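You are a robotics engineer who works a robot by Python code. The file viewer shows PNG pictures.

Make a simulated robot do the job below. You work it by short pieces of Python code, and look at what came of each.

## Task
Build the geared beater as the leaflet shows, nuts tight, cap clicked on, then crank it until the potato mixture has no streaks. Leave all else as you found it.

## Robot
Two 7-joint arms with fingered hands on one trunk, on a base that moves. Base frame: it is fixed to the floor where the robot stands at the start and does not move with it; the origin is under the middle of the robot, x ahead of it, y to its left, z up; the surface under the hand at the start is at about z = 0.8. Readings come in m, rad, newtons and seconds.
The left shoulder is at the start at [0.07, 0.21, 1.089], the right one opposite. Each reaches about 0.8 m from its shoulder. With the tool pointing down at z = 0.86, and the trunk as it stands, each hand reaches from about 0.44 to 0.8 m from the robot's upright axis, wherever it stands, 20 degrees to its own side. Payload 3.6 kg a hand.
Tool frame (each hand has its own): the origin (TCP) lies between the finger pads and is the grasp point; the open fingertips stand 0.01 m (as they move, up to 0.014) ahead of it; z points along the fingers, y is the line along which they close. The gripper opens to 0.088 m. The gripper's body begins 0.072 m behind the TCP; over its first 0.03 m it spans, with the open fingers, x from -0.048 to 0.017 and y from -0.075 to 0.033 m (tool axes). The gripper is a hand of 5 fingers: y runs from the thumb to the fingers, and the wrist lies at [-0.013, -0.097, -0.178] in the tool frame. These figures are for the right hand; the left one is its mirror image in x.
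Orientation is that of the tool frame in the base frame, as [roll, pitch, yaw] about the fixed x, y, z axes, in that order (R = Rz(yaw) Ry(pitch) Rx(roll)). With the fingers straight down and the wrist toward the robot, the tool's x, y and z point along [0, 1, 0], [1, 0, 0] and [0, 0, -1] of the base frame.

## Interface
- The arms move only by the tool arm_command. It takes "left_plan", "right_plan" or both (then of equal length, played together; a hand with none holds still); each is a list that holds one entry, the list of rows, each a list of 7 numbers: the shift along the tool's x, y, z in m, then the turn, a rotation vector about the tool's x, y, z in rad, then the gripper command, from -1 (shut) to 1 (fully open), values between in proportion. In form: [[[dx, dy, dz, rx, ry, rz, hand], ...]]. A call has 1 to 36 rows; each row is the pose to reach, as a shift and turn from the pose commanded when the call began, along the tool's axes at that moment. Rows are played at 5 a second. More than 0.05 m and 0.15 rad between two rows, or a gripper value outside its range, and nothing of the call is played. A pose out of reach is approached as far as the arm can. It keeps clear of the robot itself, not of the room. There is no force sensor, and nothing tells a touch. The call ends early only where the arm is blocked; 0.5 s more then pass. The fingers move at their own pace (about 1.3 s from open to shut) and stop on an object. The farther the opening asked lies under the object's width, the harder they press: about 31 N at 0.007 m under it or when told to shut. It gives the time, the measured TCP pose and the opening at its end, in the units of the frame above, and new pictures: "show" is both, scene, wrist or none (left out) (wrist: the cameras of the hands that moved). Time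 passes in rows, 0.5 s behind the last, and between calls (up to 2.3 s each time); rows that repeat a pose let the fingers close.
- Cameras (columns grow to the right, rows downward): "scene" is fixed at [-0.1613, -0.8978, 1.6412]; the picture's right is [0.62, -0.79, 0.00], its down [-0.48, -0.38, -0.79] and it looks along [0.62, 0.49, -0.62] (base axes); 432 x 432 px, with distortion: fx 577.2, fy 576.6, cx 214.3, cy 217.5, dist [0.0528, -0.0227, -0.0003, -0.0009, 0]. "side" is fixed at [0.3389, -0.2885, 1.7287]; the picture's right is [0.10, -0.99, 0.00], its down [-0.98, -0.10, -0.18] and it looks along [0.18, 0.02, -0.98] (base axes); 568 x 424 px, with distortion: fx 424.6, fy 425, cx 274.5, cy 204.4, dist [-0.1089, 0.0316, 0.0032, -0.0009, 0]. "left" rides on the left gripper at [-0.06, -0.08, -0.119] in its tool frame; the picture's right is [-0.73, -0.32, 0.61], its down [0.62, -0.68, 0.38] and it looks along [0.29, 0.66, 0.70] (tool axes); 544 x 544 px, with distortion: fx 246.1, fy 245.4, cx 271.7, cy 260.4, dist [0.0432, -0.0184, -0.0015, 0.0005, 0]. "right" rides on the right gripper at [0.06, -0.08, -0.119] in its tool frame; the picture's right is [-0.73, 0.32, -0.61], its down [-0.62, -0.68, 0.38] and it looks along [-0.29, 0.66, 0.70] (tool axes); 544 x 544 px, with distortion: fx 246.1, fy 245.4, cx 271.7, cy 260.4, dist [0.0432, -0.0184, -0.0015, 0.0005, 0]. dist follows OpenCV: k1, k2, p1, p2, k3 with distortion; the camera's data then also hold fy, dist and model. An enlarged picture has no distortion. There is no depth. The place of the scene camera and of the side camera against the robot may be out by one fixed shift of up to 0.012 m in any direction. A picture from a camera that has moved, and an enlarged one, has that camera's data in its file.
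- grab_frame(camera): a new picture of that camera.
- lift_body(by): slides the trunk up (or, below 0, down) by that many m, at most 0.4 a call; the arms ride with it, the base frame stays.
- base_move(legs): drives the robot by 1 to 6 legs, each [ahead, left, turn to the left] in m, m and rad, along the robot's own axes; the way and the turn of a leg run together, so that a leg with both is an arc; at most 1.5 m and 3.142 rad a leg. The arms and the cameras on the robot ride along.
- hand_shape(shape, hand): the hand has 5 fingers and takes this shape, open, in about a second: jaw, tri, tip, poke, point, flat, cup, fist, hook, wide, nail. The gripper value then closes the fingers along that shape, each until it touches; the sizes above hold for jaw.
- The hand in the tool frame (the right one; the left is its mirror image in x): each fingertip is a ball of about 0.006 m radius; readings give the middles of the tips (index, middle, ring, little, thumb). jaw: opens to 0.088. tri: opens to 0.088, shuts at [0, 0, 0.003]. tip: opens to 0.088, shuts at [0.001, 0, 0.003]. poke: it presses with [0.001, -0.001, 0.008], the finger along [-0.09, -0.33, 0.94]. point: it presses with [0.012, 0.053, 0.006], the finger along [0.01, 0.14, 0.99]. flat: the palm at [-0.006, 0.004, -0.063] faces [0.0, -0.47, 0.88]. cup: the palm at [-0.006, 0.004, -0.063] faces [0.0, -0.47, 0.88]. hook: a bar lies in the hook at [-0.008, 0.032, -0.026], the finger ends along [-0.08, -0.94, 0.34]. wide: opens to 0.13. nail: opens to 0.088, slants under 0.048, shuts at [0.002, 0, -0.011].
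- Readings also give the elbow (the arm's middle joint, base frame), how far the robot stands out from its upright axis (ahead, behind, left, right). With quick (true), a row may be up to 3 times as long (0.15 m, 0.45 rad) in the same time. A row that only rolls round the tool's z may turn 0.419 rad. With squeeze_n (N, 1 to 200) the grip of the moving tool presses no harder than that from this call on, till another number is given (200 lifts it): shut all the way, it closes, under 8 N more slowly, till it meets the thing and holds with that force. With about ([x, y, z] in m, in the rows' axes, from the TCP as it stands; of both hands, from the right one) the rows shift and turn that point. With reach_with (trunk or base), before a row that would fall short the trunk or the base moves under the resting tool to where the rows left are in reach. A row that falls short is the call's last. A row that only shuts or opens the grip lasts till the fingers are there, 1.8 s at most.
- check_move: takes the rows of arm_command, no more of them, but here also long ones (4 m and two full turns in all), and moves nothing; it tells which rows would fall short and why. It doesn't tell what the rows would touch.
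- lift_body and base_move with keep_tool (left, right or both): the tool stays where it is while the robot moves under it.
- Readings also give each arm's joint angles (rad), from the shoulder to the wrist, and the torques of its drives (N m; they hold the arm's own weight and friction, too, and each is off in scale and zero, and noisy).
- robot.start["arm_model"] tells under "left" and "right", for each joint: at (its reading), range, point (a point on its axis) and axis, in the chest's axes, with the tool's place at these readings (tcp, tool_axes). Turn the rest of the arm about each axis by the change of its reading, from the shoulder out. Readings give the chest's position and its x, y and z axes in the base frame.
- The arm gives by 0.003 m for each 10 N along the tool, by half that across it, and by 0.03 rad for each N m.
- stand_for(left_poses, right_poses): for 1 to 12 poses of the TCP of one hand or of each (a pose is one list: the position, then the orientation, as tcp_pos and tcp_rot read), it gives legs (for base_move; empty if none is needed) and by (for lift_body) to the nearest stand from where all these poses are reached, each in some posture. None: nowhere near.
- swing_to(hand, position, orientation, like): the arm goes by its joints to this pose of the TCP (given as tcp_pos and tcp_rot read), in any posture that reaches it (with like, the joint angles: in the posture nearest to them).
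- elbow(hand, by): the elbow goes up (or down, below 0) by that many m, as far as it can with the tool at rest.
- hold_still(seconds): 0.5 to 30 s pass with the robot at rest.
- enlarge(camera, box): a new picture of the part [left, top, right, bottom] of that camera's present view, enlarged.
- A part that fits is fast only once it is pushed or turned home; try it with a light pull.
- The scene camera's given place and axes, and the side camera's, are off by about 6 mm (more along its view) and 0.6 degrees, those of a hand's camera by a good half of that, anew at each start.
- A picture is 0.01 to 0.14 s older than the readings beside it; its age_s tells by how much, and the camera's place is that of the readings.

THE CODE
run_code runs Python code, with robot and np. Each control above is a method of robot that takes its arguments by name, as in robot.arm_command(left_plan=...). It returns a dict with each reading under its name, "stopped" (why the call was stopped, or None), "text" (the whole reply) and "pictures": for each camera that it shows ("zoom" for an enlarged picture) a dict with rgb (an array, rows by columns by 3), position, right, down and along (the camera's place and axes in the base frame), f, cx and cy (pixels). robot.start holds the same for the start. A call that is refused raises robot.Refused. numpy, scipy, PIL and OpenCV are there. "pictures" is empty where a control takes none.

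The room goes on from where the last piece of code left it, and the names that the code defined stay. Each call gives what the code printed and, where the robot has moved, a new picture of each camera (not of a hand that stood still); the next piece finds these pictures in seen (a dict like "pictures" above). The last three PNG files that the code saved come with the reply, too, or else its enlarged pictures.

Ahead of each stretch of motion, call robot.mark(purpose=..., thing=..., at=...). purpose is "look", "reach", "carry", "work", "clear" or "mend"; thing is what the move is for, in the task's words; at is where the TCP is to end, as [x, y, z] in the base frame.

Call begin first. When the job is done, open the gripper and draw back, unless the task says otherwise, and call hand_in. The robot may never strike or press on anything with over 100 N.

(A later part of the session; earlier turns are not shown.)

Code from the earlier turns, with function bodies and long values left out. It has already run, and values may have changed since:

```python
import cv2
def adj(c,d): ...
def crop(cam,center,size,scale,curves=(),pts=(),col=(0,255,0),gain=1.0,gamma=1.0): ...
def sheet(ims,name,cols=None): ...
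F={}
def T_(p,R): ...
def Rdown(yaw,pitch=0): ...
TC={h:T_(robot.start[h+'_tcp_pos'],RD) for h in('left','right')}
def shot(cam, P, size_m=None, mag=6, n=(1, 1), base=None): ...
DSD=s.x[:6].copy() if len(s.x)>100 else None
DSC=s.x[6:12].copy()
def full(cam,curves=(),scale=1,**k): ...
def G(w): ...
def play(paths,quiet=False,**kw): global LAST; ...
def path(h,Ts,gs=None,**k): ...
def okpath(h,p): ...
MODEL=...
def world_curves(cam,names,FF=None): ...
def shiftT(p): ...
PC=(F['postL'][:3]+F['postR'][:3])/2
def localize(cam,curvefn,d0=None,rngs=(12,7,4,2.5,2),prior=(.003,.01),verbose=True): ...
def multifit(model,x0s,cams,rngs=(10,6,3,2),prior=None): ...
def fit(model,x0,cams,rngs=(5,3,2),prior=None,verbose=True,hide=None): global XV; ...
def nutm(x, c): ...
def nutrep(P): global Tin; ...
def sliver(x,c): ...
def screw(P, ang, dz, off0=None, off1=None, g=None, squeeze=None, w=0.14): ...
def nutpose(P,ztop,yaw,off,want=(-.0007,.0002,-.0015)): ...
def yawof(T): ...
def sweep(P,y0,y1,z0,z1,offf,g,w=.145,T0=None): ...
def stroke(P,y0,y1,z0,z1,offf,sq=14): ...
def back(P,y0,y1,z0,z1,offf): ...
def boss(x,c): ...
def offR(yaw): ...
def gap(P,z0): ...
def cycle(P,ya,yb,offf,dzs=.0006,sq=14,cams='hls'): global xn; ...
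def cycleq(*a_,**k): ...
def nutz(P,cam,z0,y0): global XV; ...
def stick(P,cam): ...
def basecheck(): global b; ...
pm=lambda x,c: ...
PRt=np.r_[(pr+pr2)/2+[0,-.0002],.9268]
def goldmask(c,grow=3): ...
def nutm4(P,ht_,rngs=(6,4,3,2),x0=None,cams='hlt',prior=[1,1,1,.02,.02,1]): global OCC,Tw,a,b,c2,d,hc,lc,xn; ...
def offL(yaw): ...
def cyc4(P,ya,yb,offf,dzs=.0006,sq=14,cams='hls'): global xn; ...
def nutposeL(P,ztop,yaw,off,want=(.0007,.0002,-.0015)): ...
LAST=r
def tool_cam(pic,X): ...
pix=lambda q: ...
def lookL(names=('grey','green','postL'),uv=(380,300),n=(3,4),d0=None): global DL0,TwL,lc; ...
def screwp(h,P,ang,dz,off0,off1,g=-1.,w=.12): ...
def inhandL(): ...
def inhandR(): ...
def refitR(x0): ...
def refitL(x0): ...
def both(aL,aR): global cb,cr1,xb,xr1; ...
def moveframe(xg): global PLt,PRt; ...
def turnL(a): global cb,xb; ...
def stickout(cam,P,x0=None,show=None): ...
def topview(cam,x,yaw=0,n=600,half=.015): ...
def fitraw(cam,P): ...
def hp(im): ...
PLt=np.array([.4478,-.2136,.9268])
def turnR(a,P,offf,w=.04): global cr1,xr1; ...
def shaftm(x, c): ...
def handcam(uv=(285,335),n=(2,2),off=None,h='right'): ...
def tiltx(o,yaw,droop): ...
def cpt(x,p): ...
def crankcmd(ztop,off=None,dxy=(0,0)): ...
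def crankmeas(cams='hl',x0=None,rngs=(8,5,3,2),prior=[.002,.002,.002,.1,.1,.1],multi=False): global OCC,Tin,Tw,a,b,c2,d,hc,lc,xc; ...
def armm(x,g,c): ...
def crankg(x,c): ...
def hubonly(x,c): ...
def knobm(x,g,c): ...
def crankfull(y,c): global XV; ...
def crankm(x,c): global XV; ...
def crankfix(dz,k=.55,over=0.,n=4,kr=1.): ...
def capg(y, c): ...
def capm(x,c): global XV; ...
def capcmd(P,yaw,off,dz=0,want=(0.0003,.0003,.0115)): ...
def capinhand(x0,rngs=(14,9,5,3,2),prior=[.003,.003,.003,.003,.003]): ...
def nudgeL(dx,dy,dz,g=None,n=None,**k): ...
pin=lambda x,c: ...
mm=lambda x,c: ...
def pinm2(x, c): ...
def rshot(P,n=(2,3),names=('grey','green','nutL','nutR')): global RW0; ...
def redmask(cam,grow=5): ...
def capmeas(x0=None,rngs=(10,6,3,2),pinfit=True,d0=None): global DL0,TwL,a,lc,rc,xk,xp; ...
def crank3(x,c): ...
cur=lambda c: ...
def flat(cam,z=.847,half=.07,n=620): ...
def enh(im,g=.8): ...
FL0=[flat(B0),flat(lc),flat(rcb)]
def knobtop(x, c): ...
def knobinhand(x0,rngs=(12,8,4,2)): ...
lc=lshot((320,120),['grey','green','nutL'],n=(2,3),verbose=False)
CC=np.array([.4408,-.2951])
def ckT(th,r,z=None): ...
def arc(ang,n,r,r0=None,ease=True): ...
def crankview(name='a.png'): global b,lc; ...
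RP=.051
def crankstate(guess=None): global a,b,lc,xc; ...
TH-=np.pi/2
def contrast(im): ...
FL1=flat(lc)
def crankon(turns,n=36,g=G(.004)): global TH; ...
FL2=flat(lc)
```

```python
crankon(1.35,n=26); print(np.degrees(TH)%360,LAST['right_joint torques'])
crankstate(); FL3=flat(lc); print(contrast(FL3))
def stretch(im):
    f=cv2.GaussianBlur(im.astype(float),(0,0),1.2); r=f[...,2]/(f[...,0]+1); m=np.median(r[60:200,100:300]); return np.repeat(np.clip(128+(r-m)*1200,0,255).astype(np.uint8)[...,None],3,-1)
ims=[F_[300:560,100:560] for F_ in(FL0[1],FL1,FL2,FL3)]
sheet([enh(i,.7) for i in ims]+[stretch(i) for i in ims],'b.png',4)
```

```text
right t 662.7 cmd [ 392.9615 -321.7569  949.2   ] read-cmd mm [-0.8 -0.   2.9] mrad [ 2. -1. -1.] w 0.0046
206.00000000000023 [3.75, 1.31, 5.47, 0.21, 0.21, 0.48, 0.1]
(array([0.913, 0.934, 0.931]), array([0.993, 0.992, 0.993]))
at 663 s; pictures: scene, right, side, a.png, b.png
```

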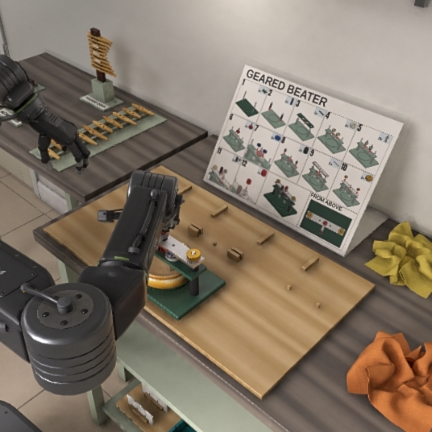

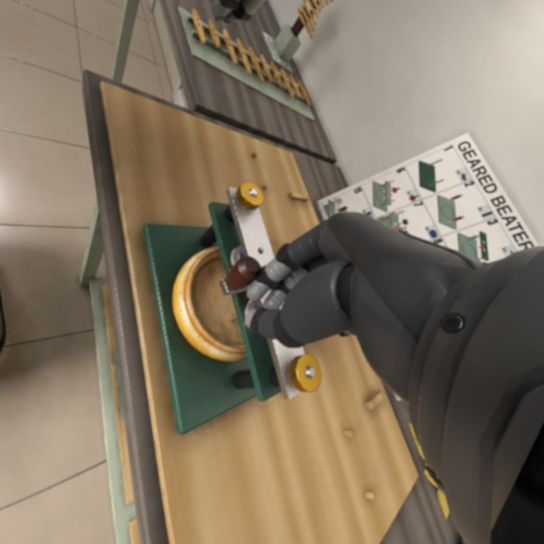

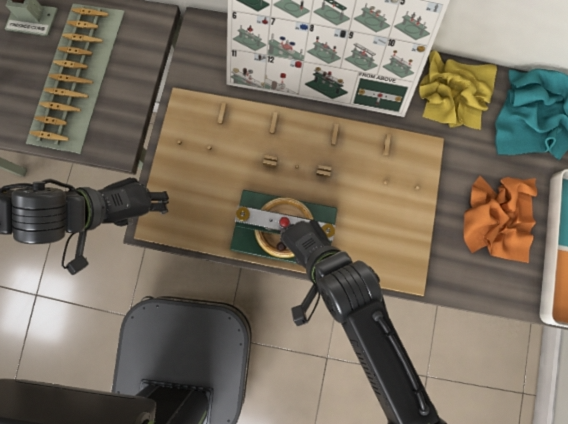

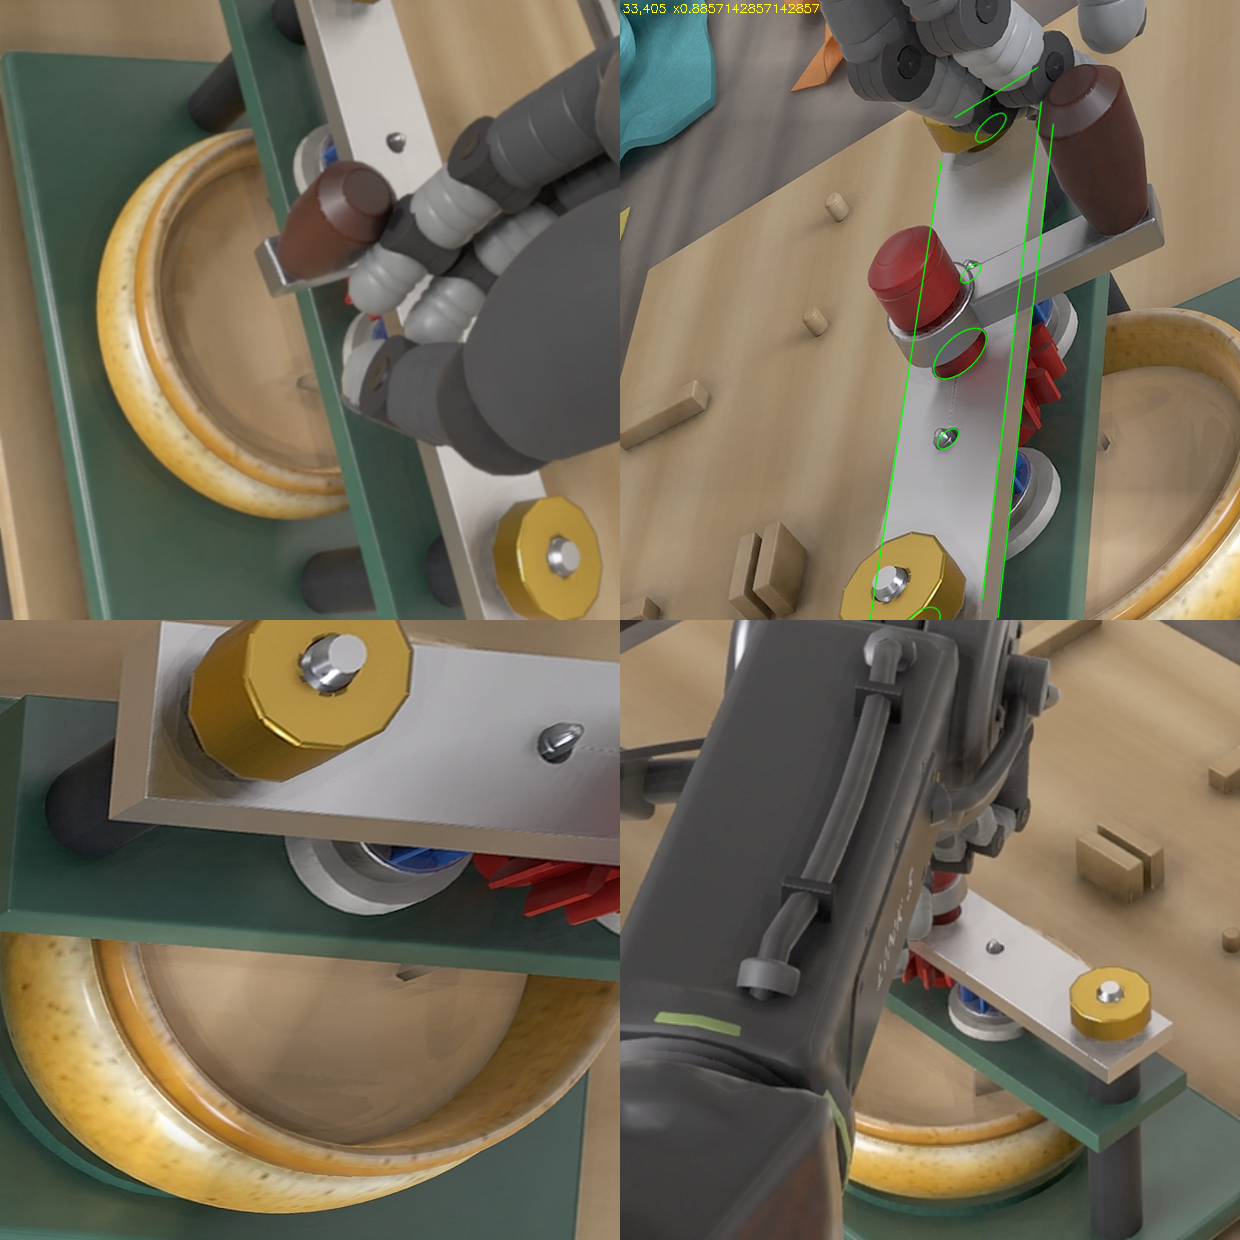

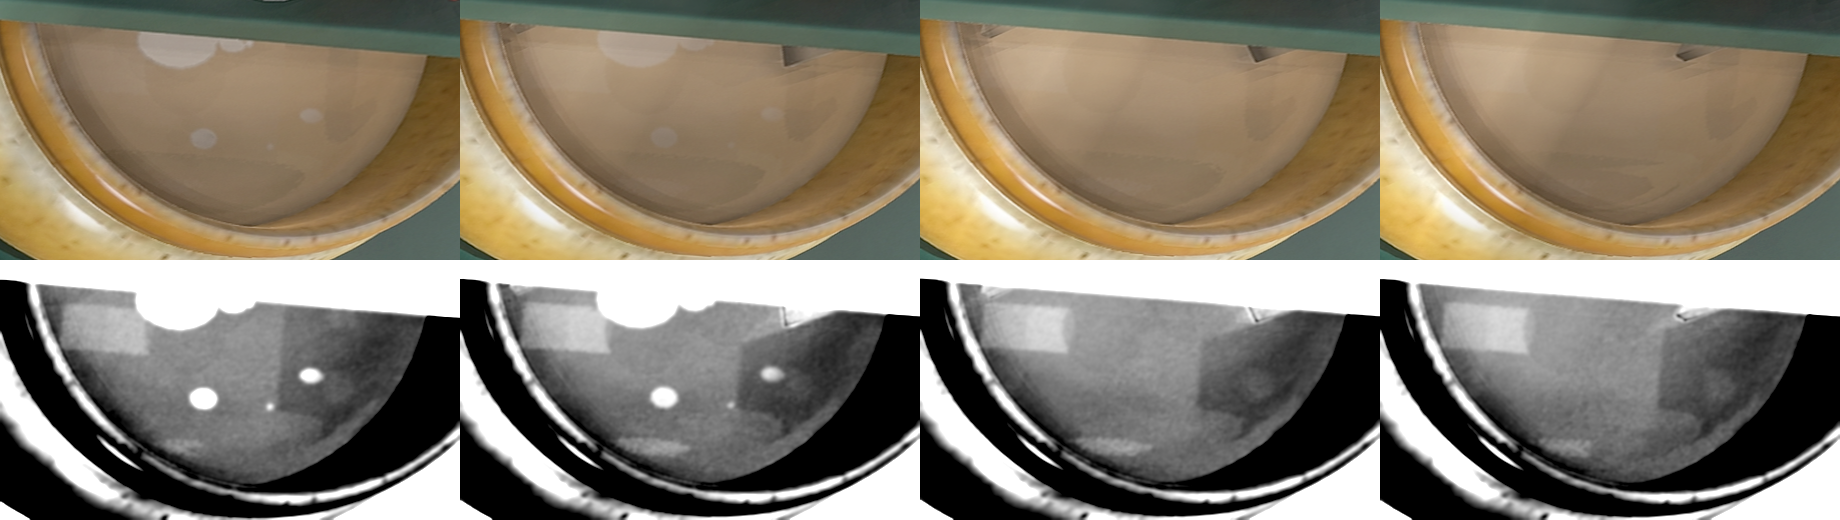

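```python
T0=TC['right'].copy(); Te=T_(np.array([.40,-.52,1.04]),Rdown(30,0)); TeL=T_(np.array([.40,0.0,1.03]),Rdown(-60,0))
robot.mark(purpose='clear',thing='crank',at=Te[:3,3].round(4).tolist())
pR=path('right',[shiftT([0,-.012,.04])@T0,Te],[G(.004),1.],blend=.02)
pL=path('left',[TeL],1.,v=.012)
assert okpath('right',pR) and okpath('left',pL)
play({'right':pR,'left':pL})
b=adj(shot('side',PC,n=(2,2)),DSD); a=adj(shot('scene',np.r_[CC,.88],mag=6,n=(2,2)),DSC)
xg=fit(MODEL['grey'],F['grey'],[b],rngs=(6,3,2),prior=[1,1,.00001,.0001,.0001,1]); print((xg-F['grey'])*1000)
cam=shot('left',(345,150),mag=6,n=(2,3))
lc,dl=localize(cam,lambda c:world_curves(c,['grey','green','nutL','nutR']),np.array([-.003,.003,0,-.002,.001,.009]),rngs=(20,12,6,3,2),prior=(.002,.004))
xk=fit(capm,[.4393,-.295,.9284,0,-.05],[dict(c,mask=redmask(c)) for c in(lc,b,a)],rngs=(8,5,3,2),prior=[.002,.002,.002,.05,.05])
sheet([crop(b,PC,(760,560),1.25,gamma=.8),crop(a,np.r_[CC,.87],(760,560),1.25,gamma=.8),crop(lc,np.r_[CC,.89],(760,560),1.25,capm(xk,lc),gamma=.7),cv2.resize(enh(flat(b)),(700,700))],'a.png',2)
print(list(robot.start['pictures'].keys()))
s0=robot.start['pictures']; now={k:robot.grab_frame(camera=k)['pictures'][k]['rgb'] for k in('scene','side')}
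sheet([s0['scene']['rgb'],now['scene'],s0['side']['rgb'],now['side']],'b.png',2)
```

```text
right t 664.8 cmd [ 400. -520. 1040.] read-cmd mm [-0.8 -0.5  1. ] mrad [ 7. -1.  2.] w 0.0818
left t 664.8 cmd [ 400.    0. 1030.] read-cmd mm [-1.   0.2  0.7] mrad [-1.  1. -2.] w 0.0868
fit [ 440.55 -295.11  910.61   -1.      5.92  -94.87] med|r| 0.42 n 386
[-0.2656  0.0299  0.0002  0.0004 -0.0011 -5.5857]
loc [-2.49 -1.81  1.2   0.95 -1.84  0.68] med 0.58 n 779
fit [ 439.26 -294.47  928.25    2.19  -11.22] med|r| 0.45 n 259
['scene', 'right', 'left', 'side']
at 665 s; pictures: scene, right, left, side, a.png, b.png
```

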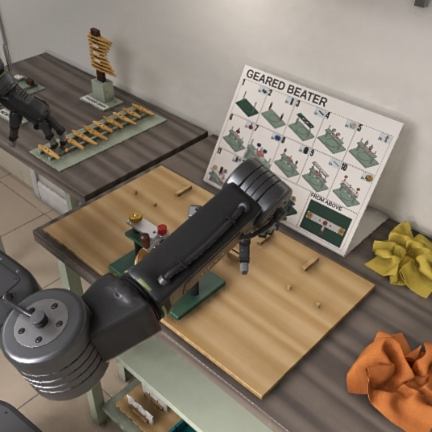

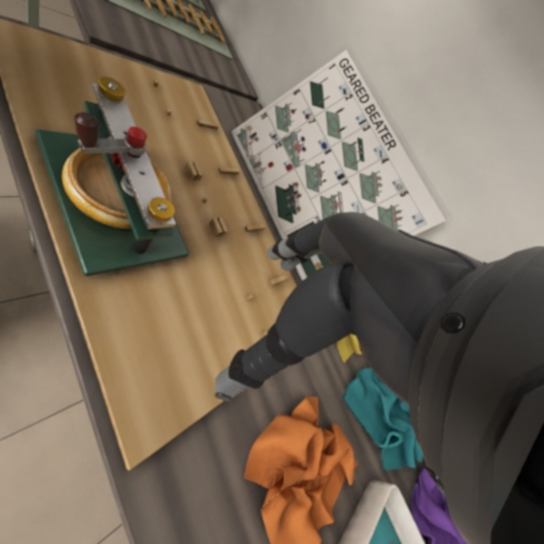

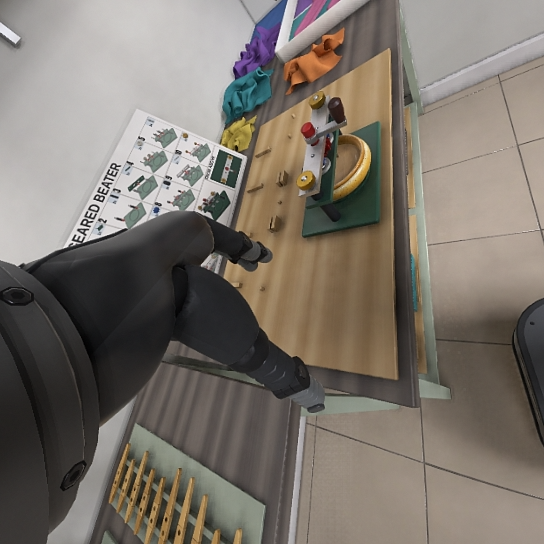

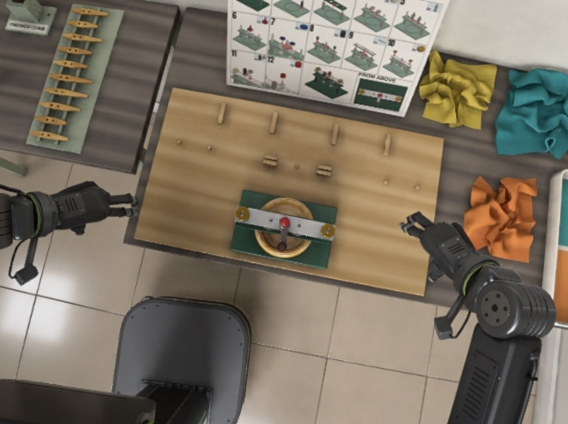

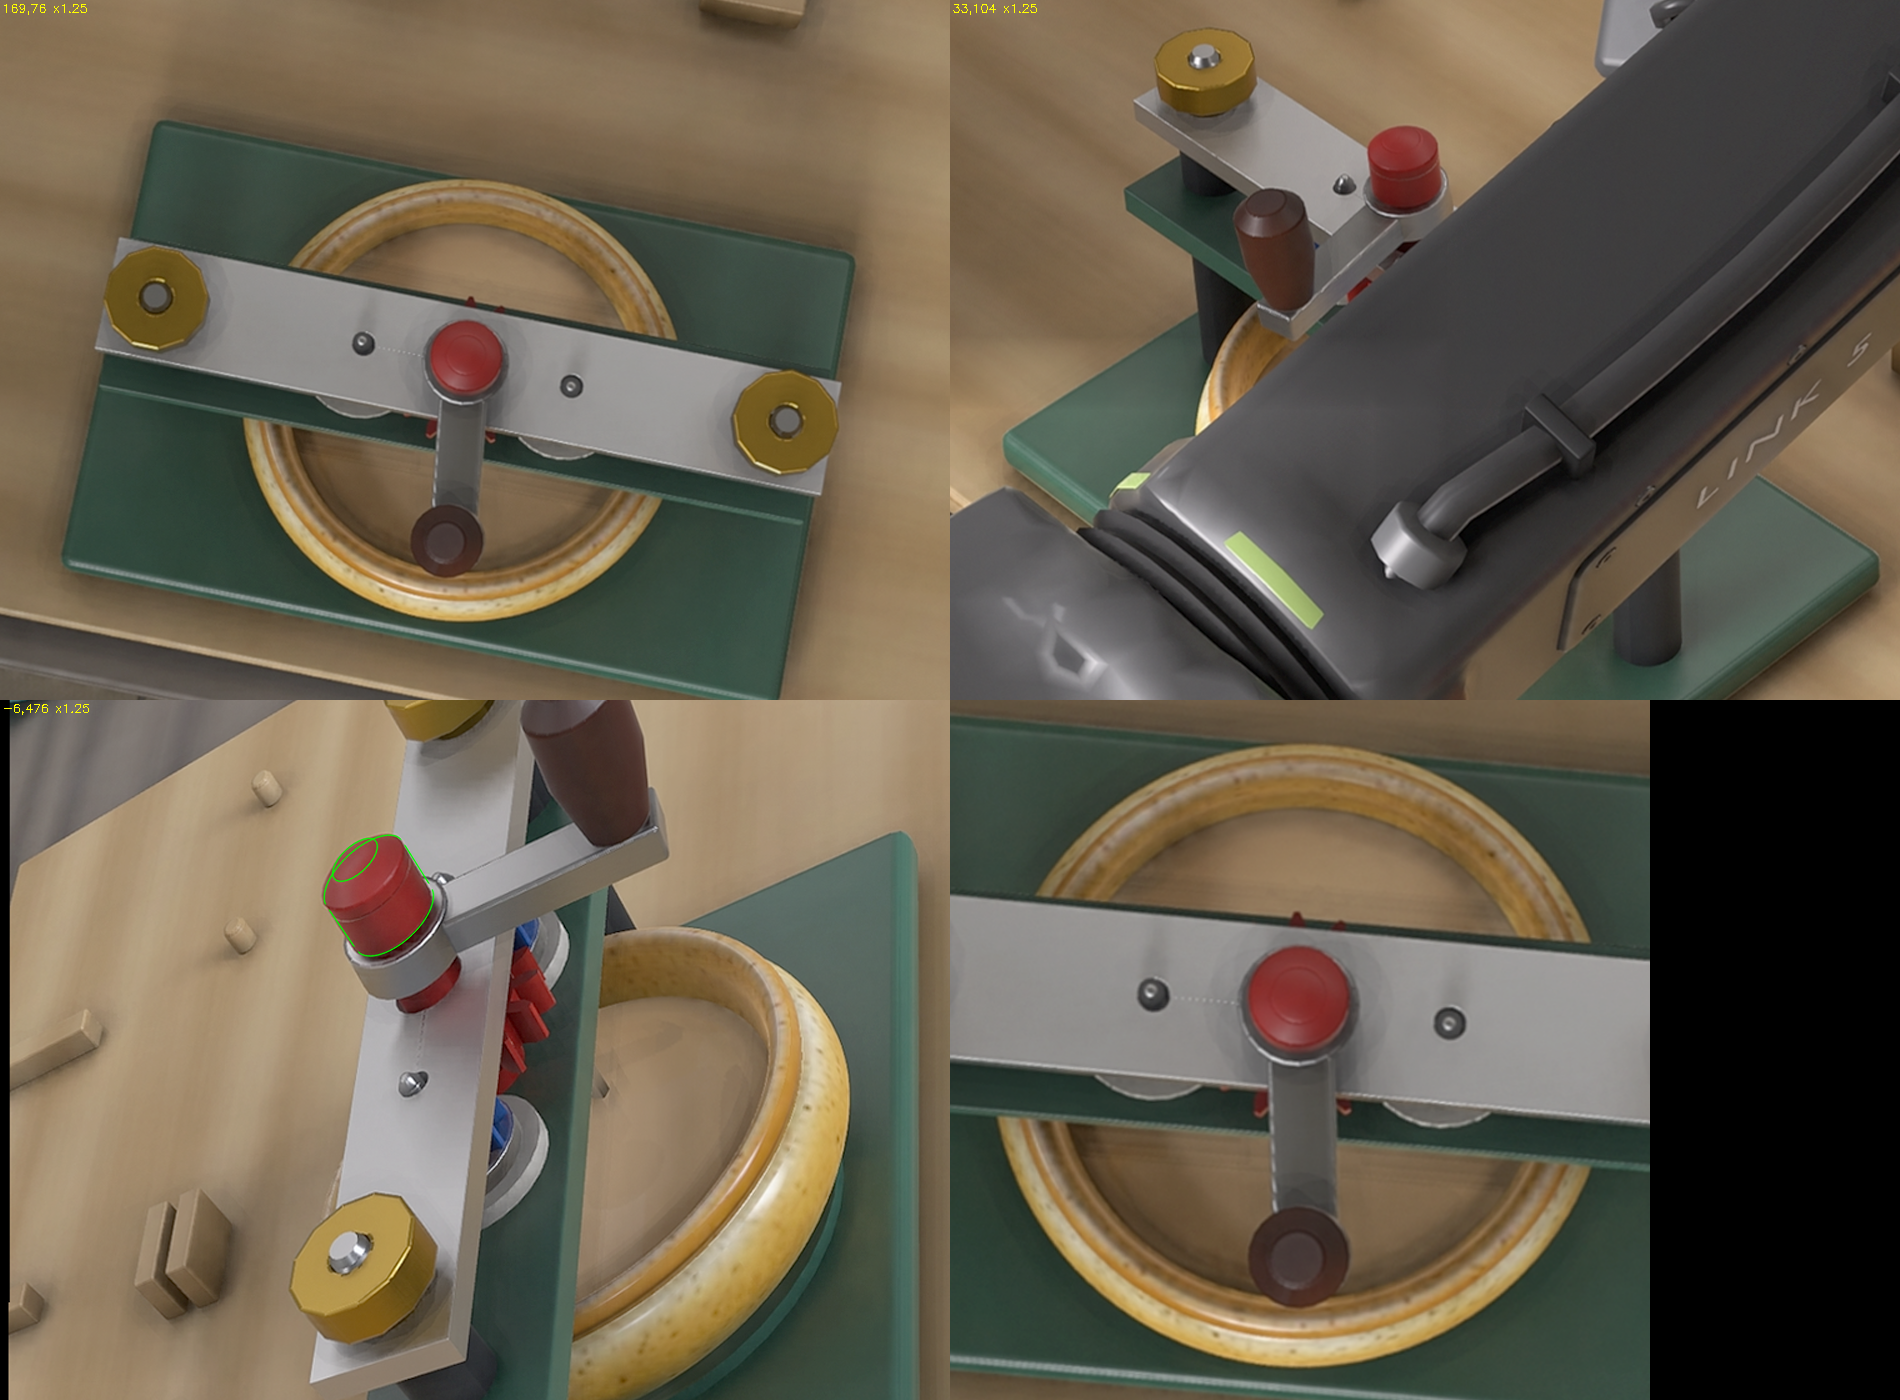

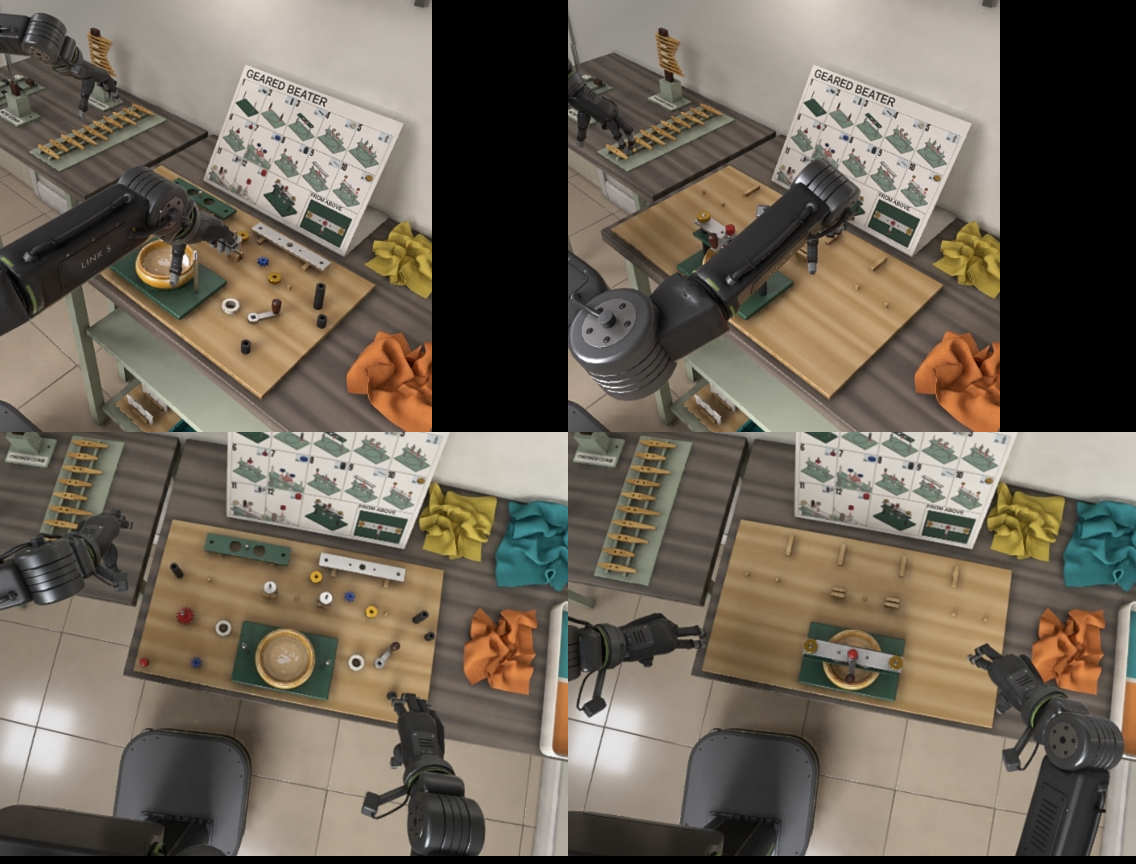

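```python
cA=shot('left',PLt+[0,0,-.005],mag=6); cB=shot('right',PRt+[0,0,-.005],mag=6)
xA=fitraw(cA,PLt); xB=fitraw(cB,PRt); print(np.degrees([xA[5],xB[5]])%30)
sheet([full(cA,nutm(xA,cA),gamma=.7),full(cB,nutm(xB,cB),gamma=.7)],'a.png')
```

```text
best 0.3 [  410.36  -206.63   887.34    -0.11    -0.2  -1487.  ]
best 0.53 [ 433.46 -376.9   921.51    1.68    0.33  -29.36]
[ 4.8011 28.3177]
at 665 s; pictures: a.png
```

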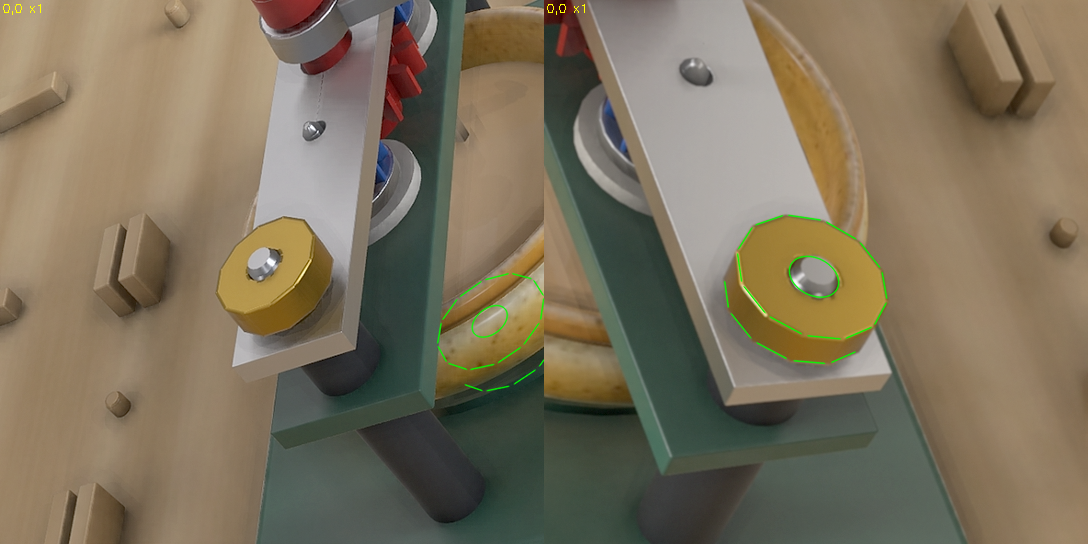

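```python
xA=multifit(nutm,[np.r_[PLt[:2],.9244,0,0,y] for y in np.radians([0,7.5,15,22.5])],[dict(lc,mask=None)],rngs=(6,4,3,2),prior=[.001,.001,.001,.003,.003,1]); print(np.degrees(xA[5])%30)
sheet([crop(lc,PLt,240,2.5,nutm(xA,lc),gamma=.7)],'a.png')
```

```text
best 0.47 [ 446.7  -212.15  925.76   -3.39   -1.29  157.4 ]
9.018483721163904
at 665 s; pictures: a.png
```

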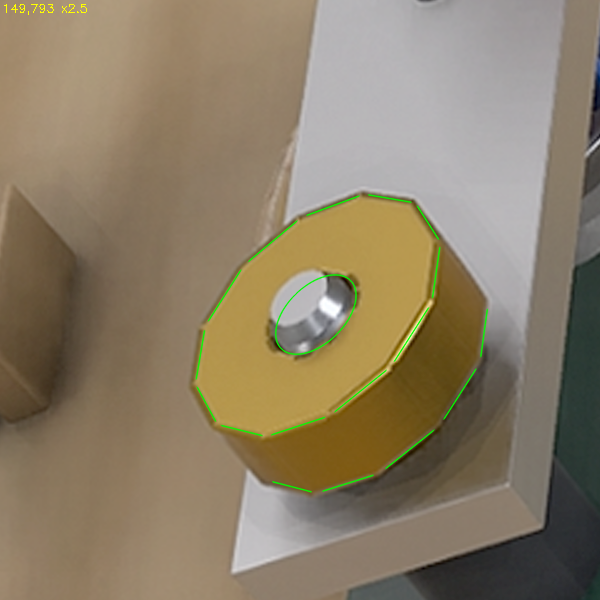

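Request:
hand_in()

```text
Handed in.
```

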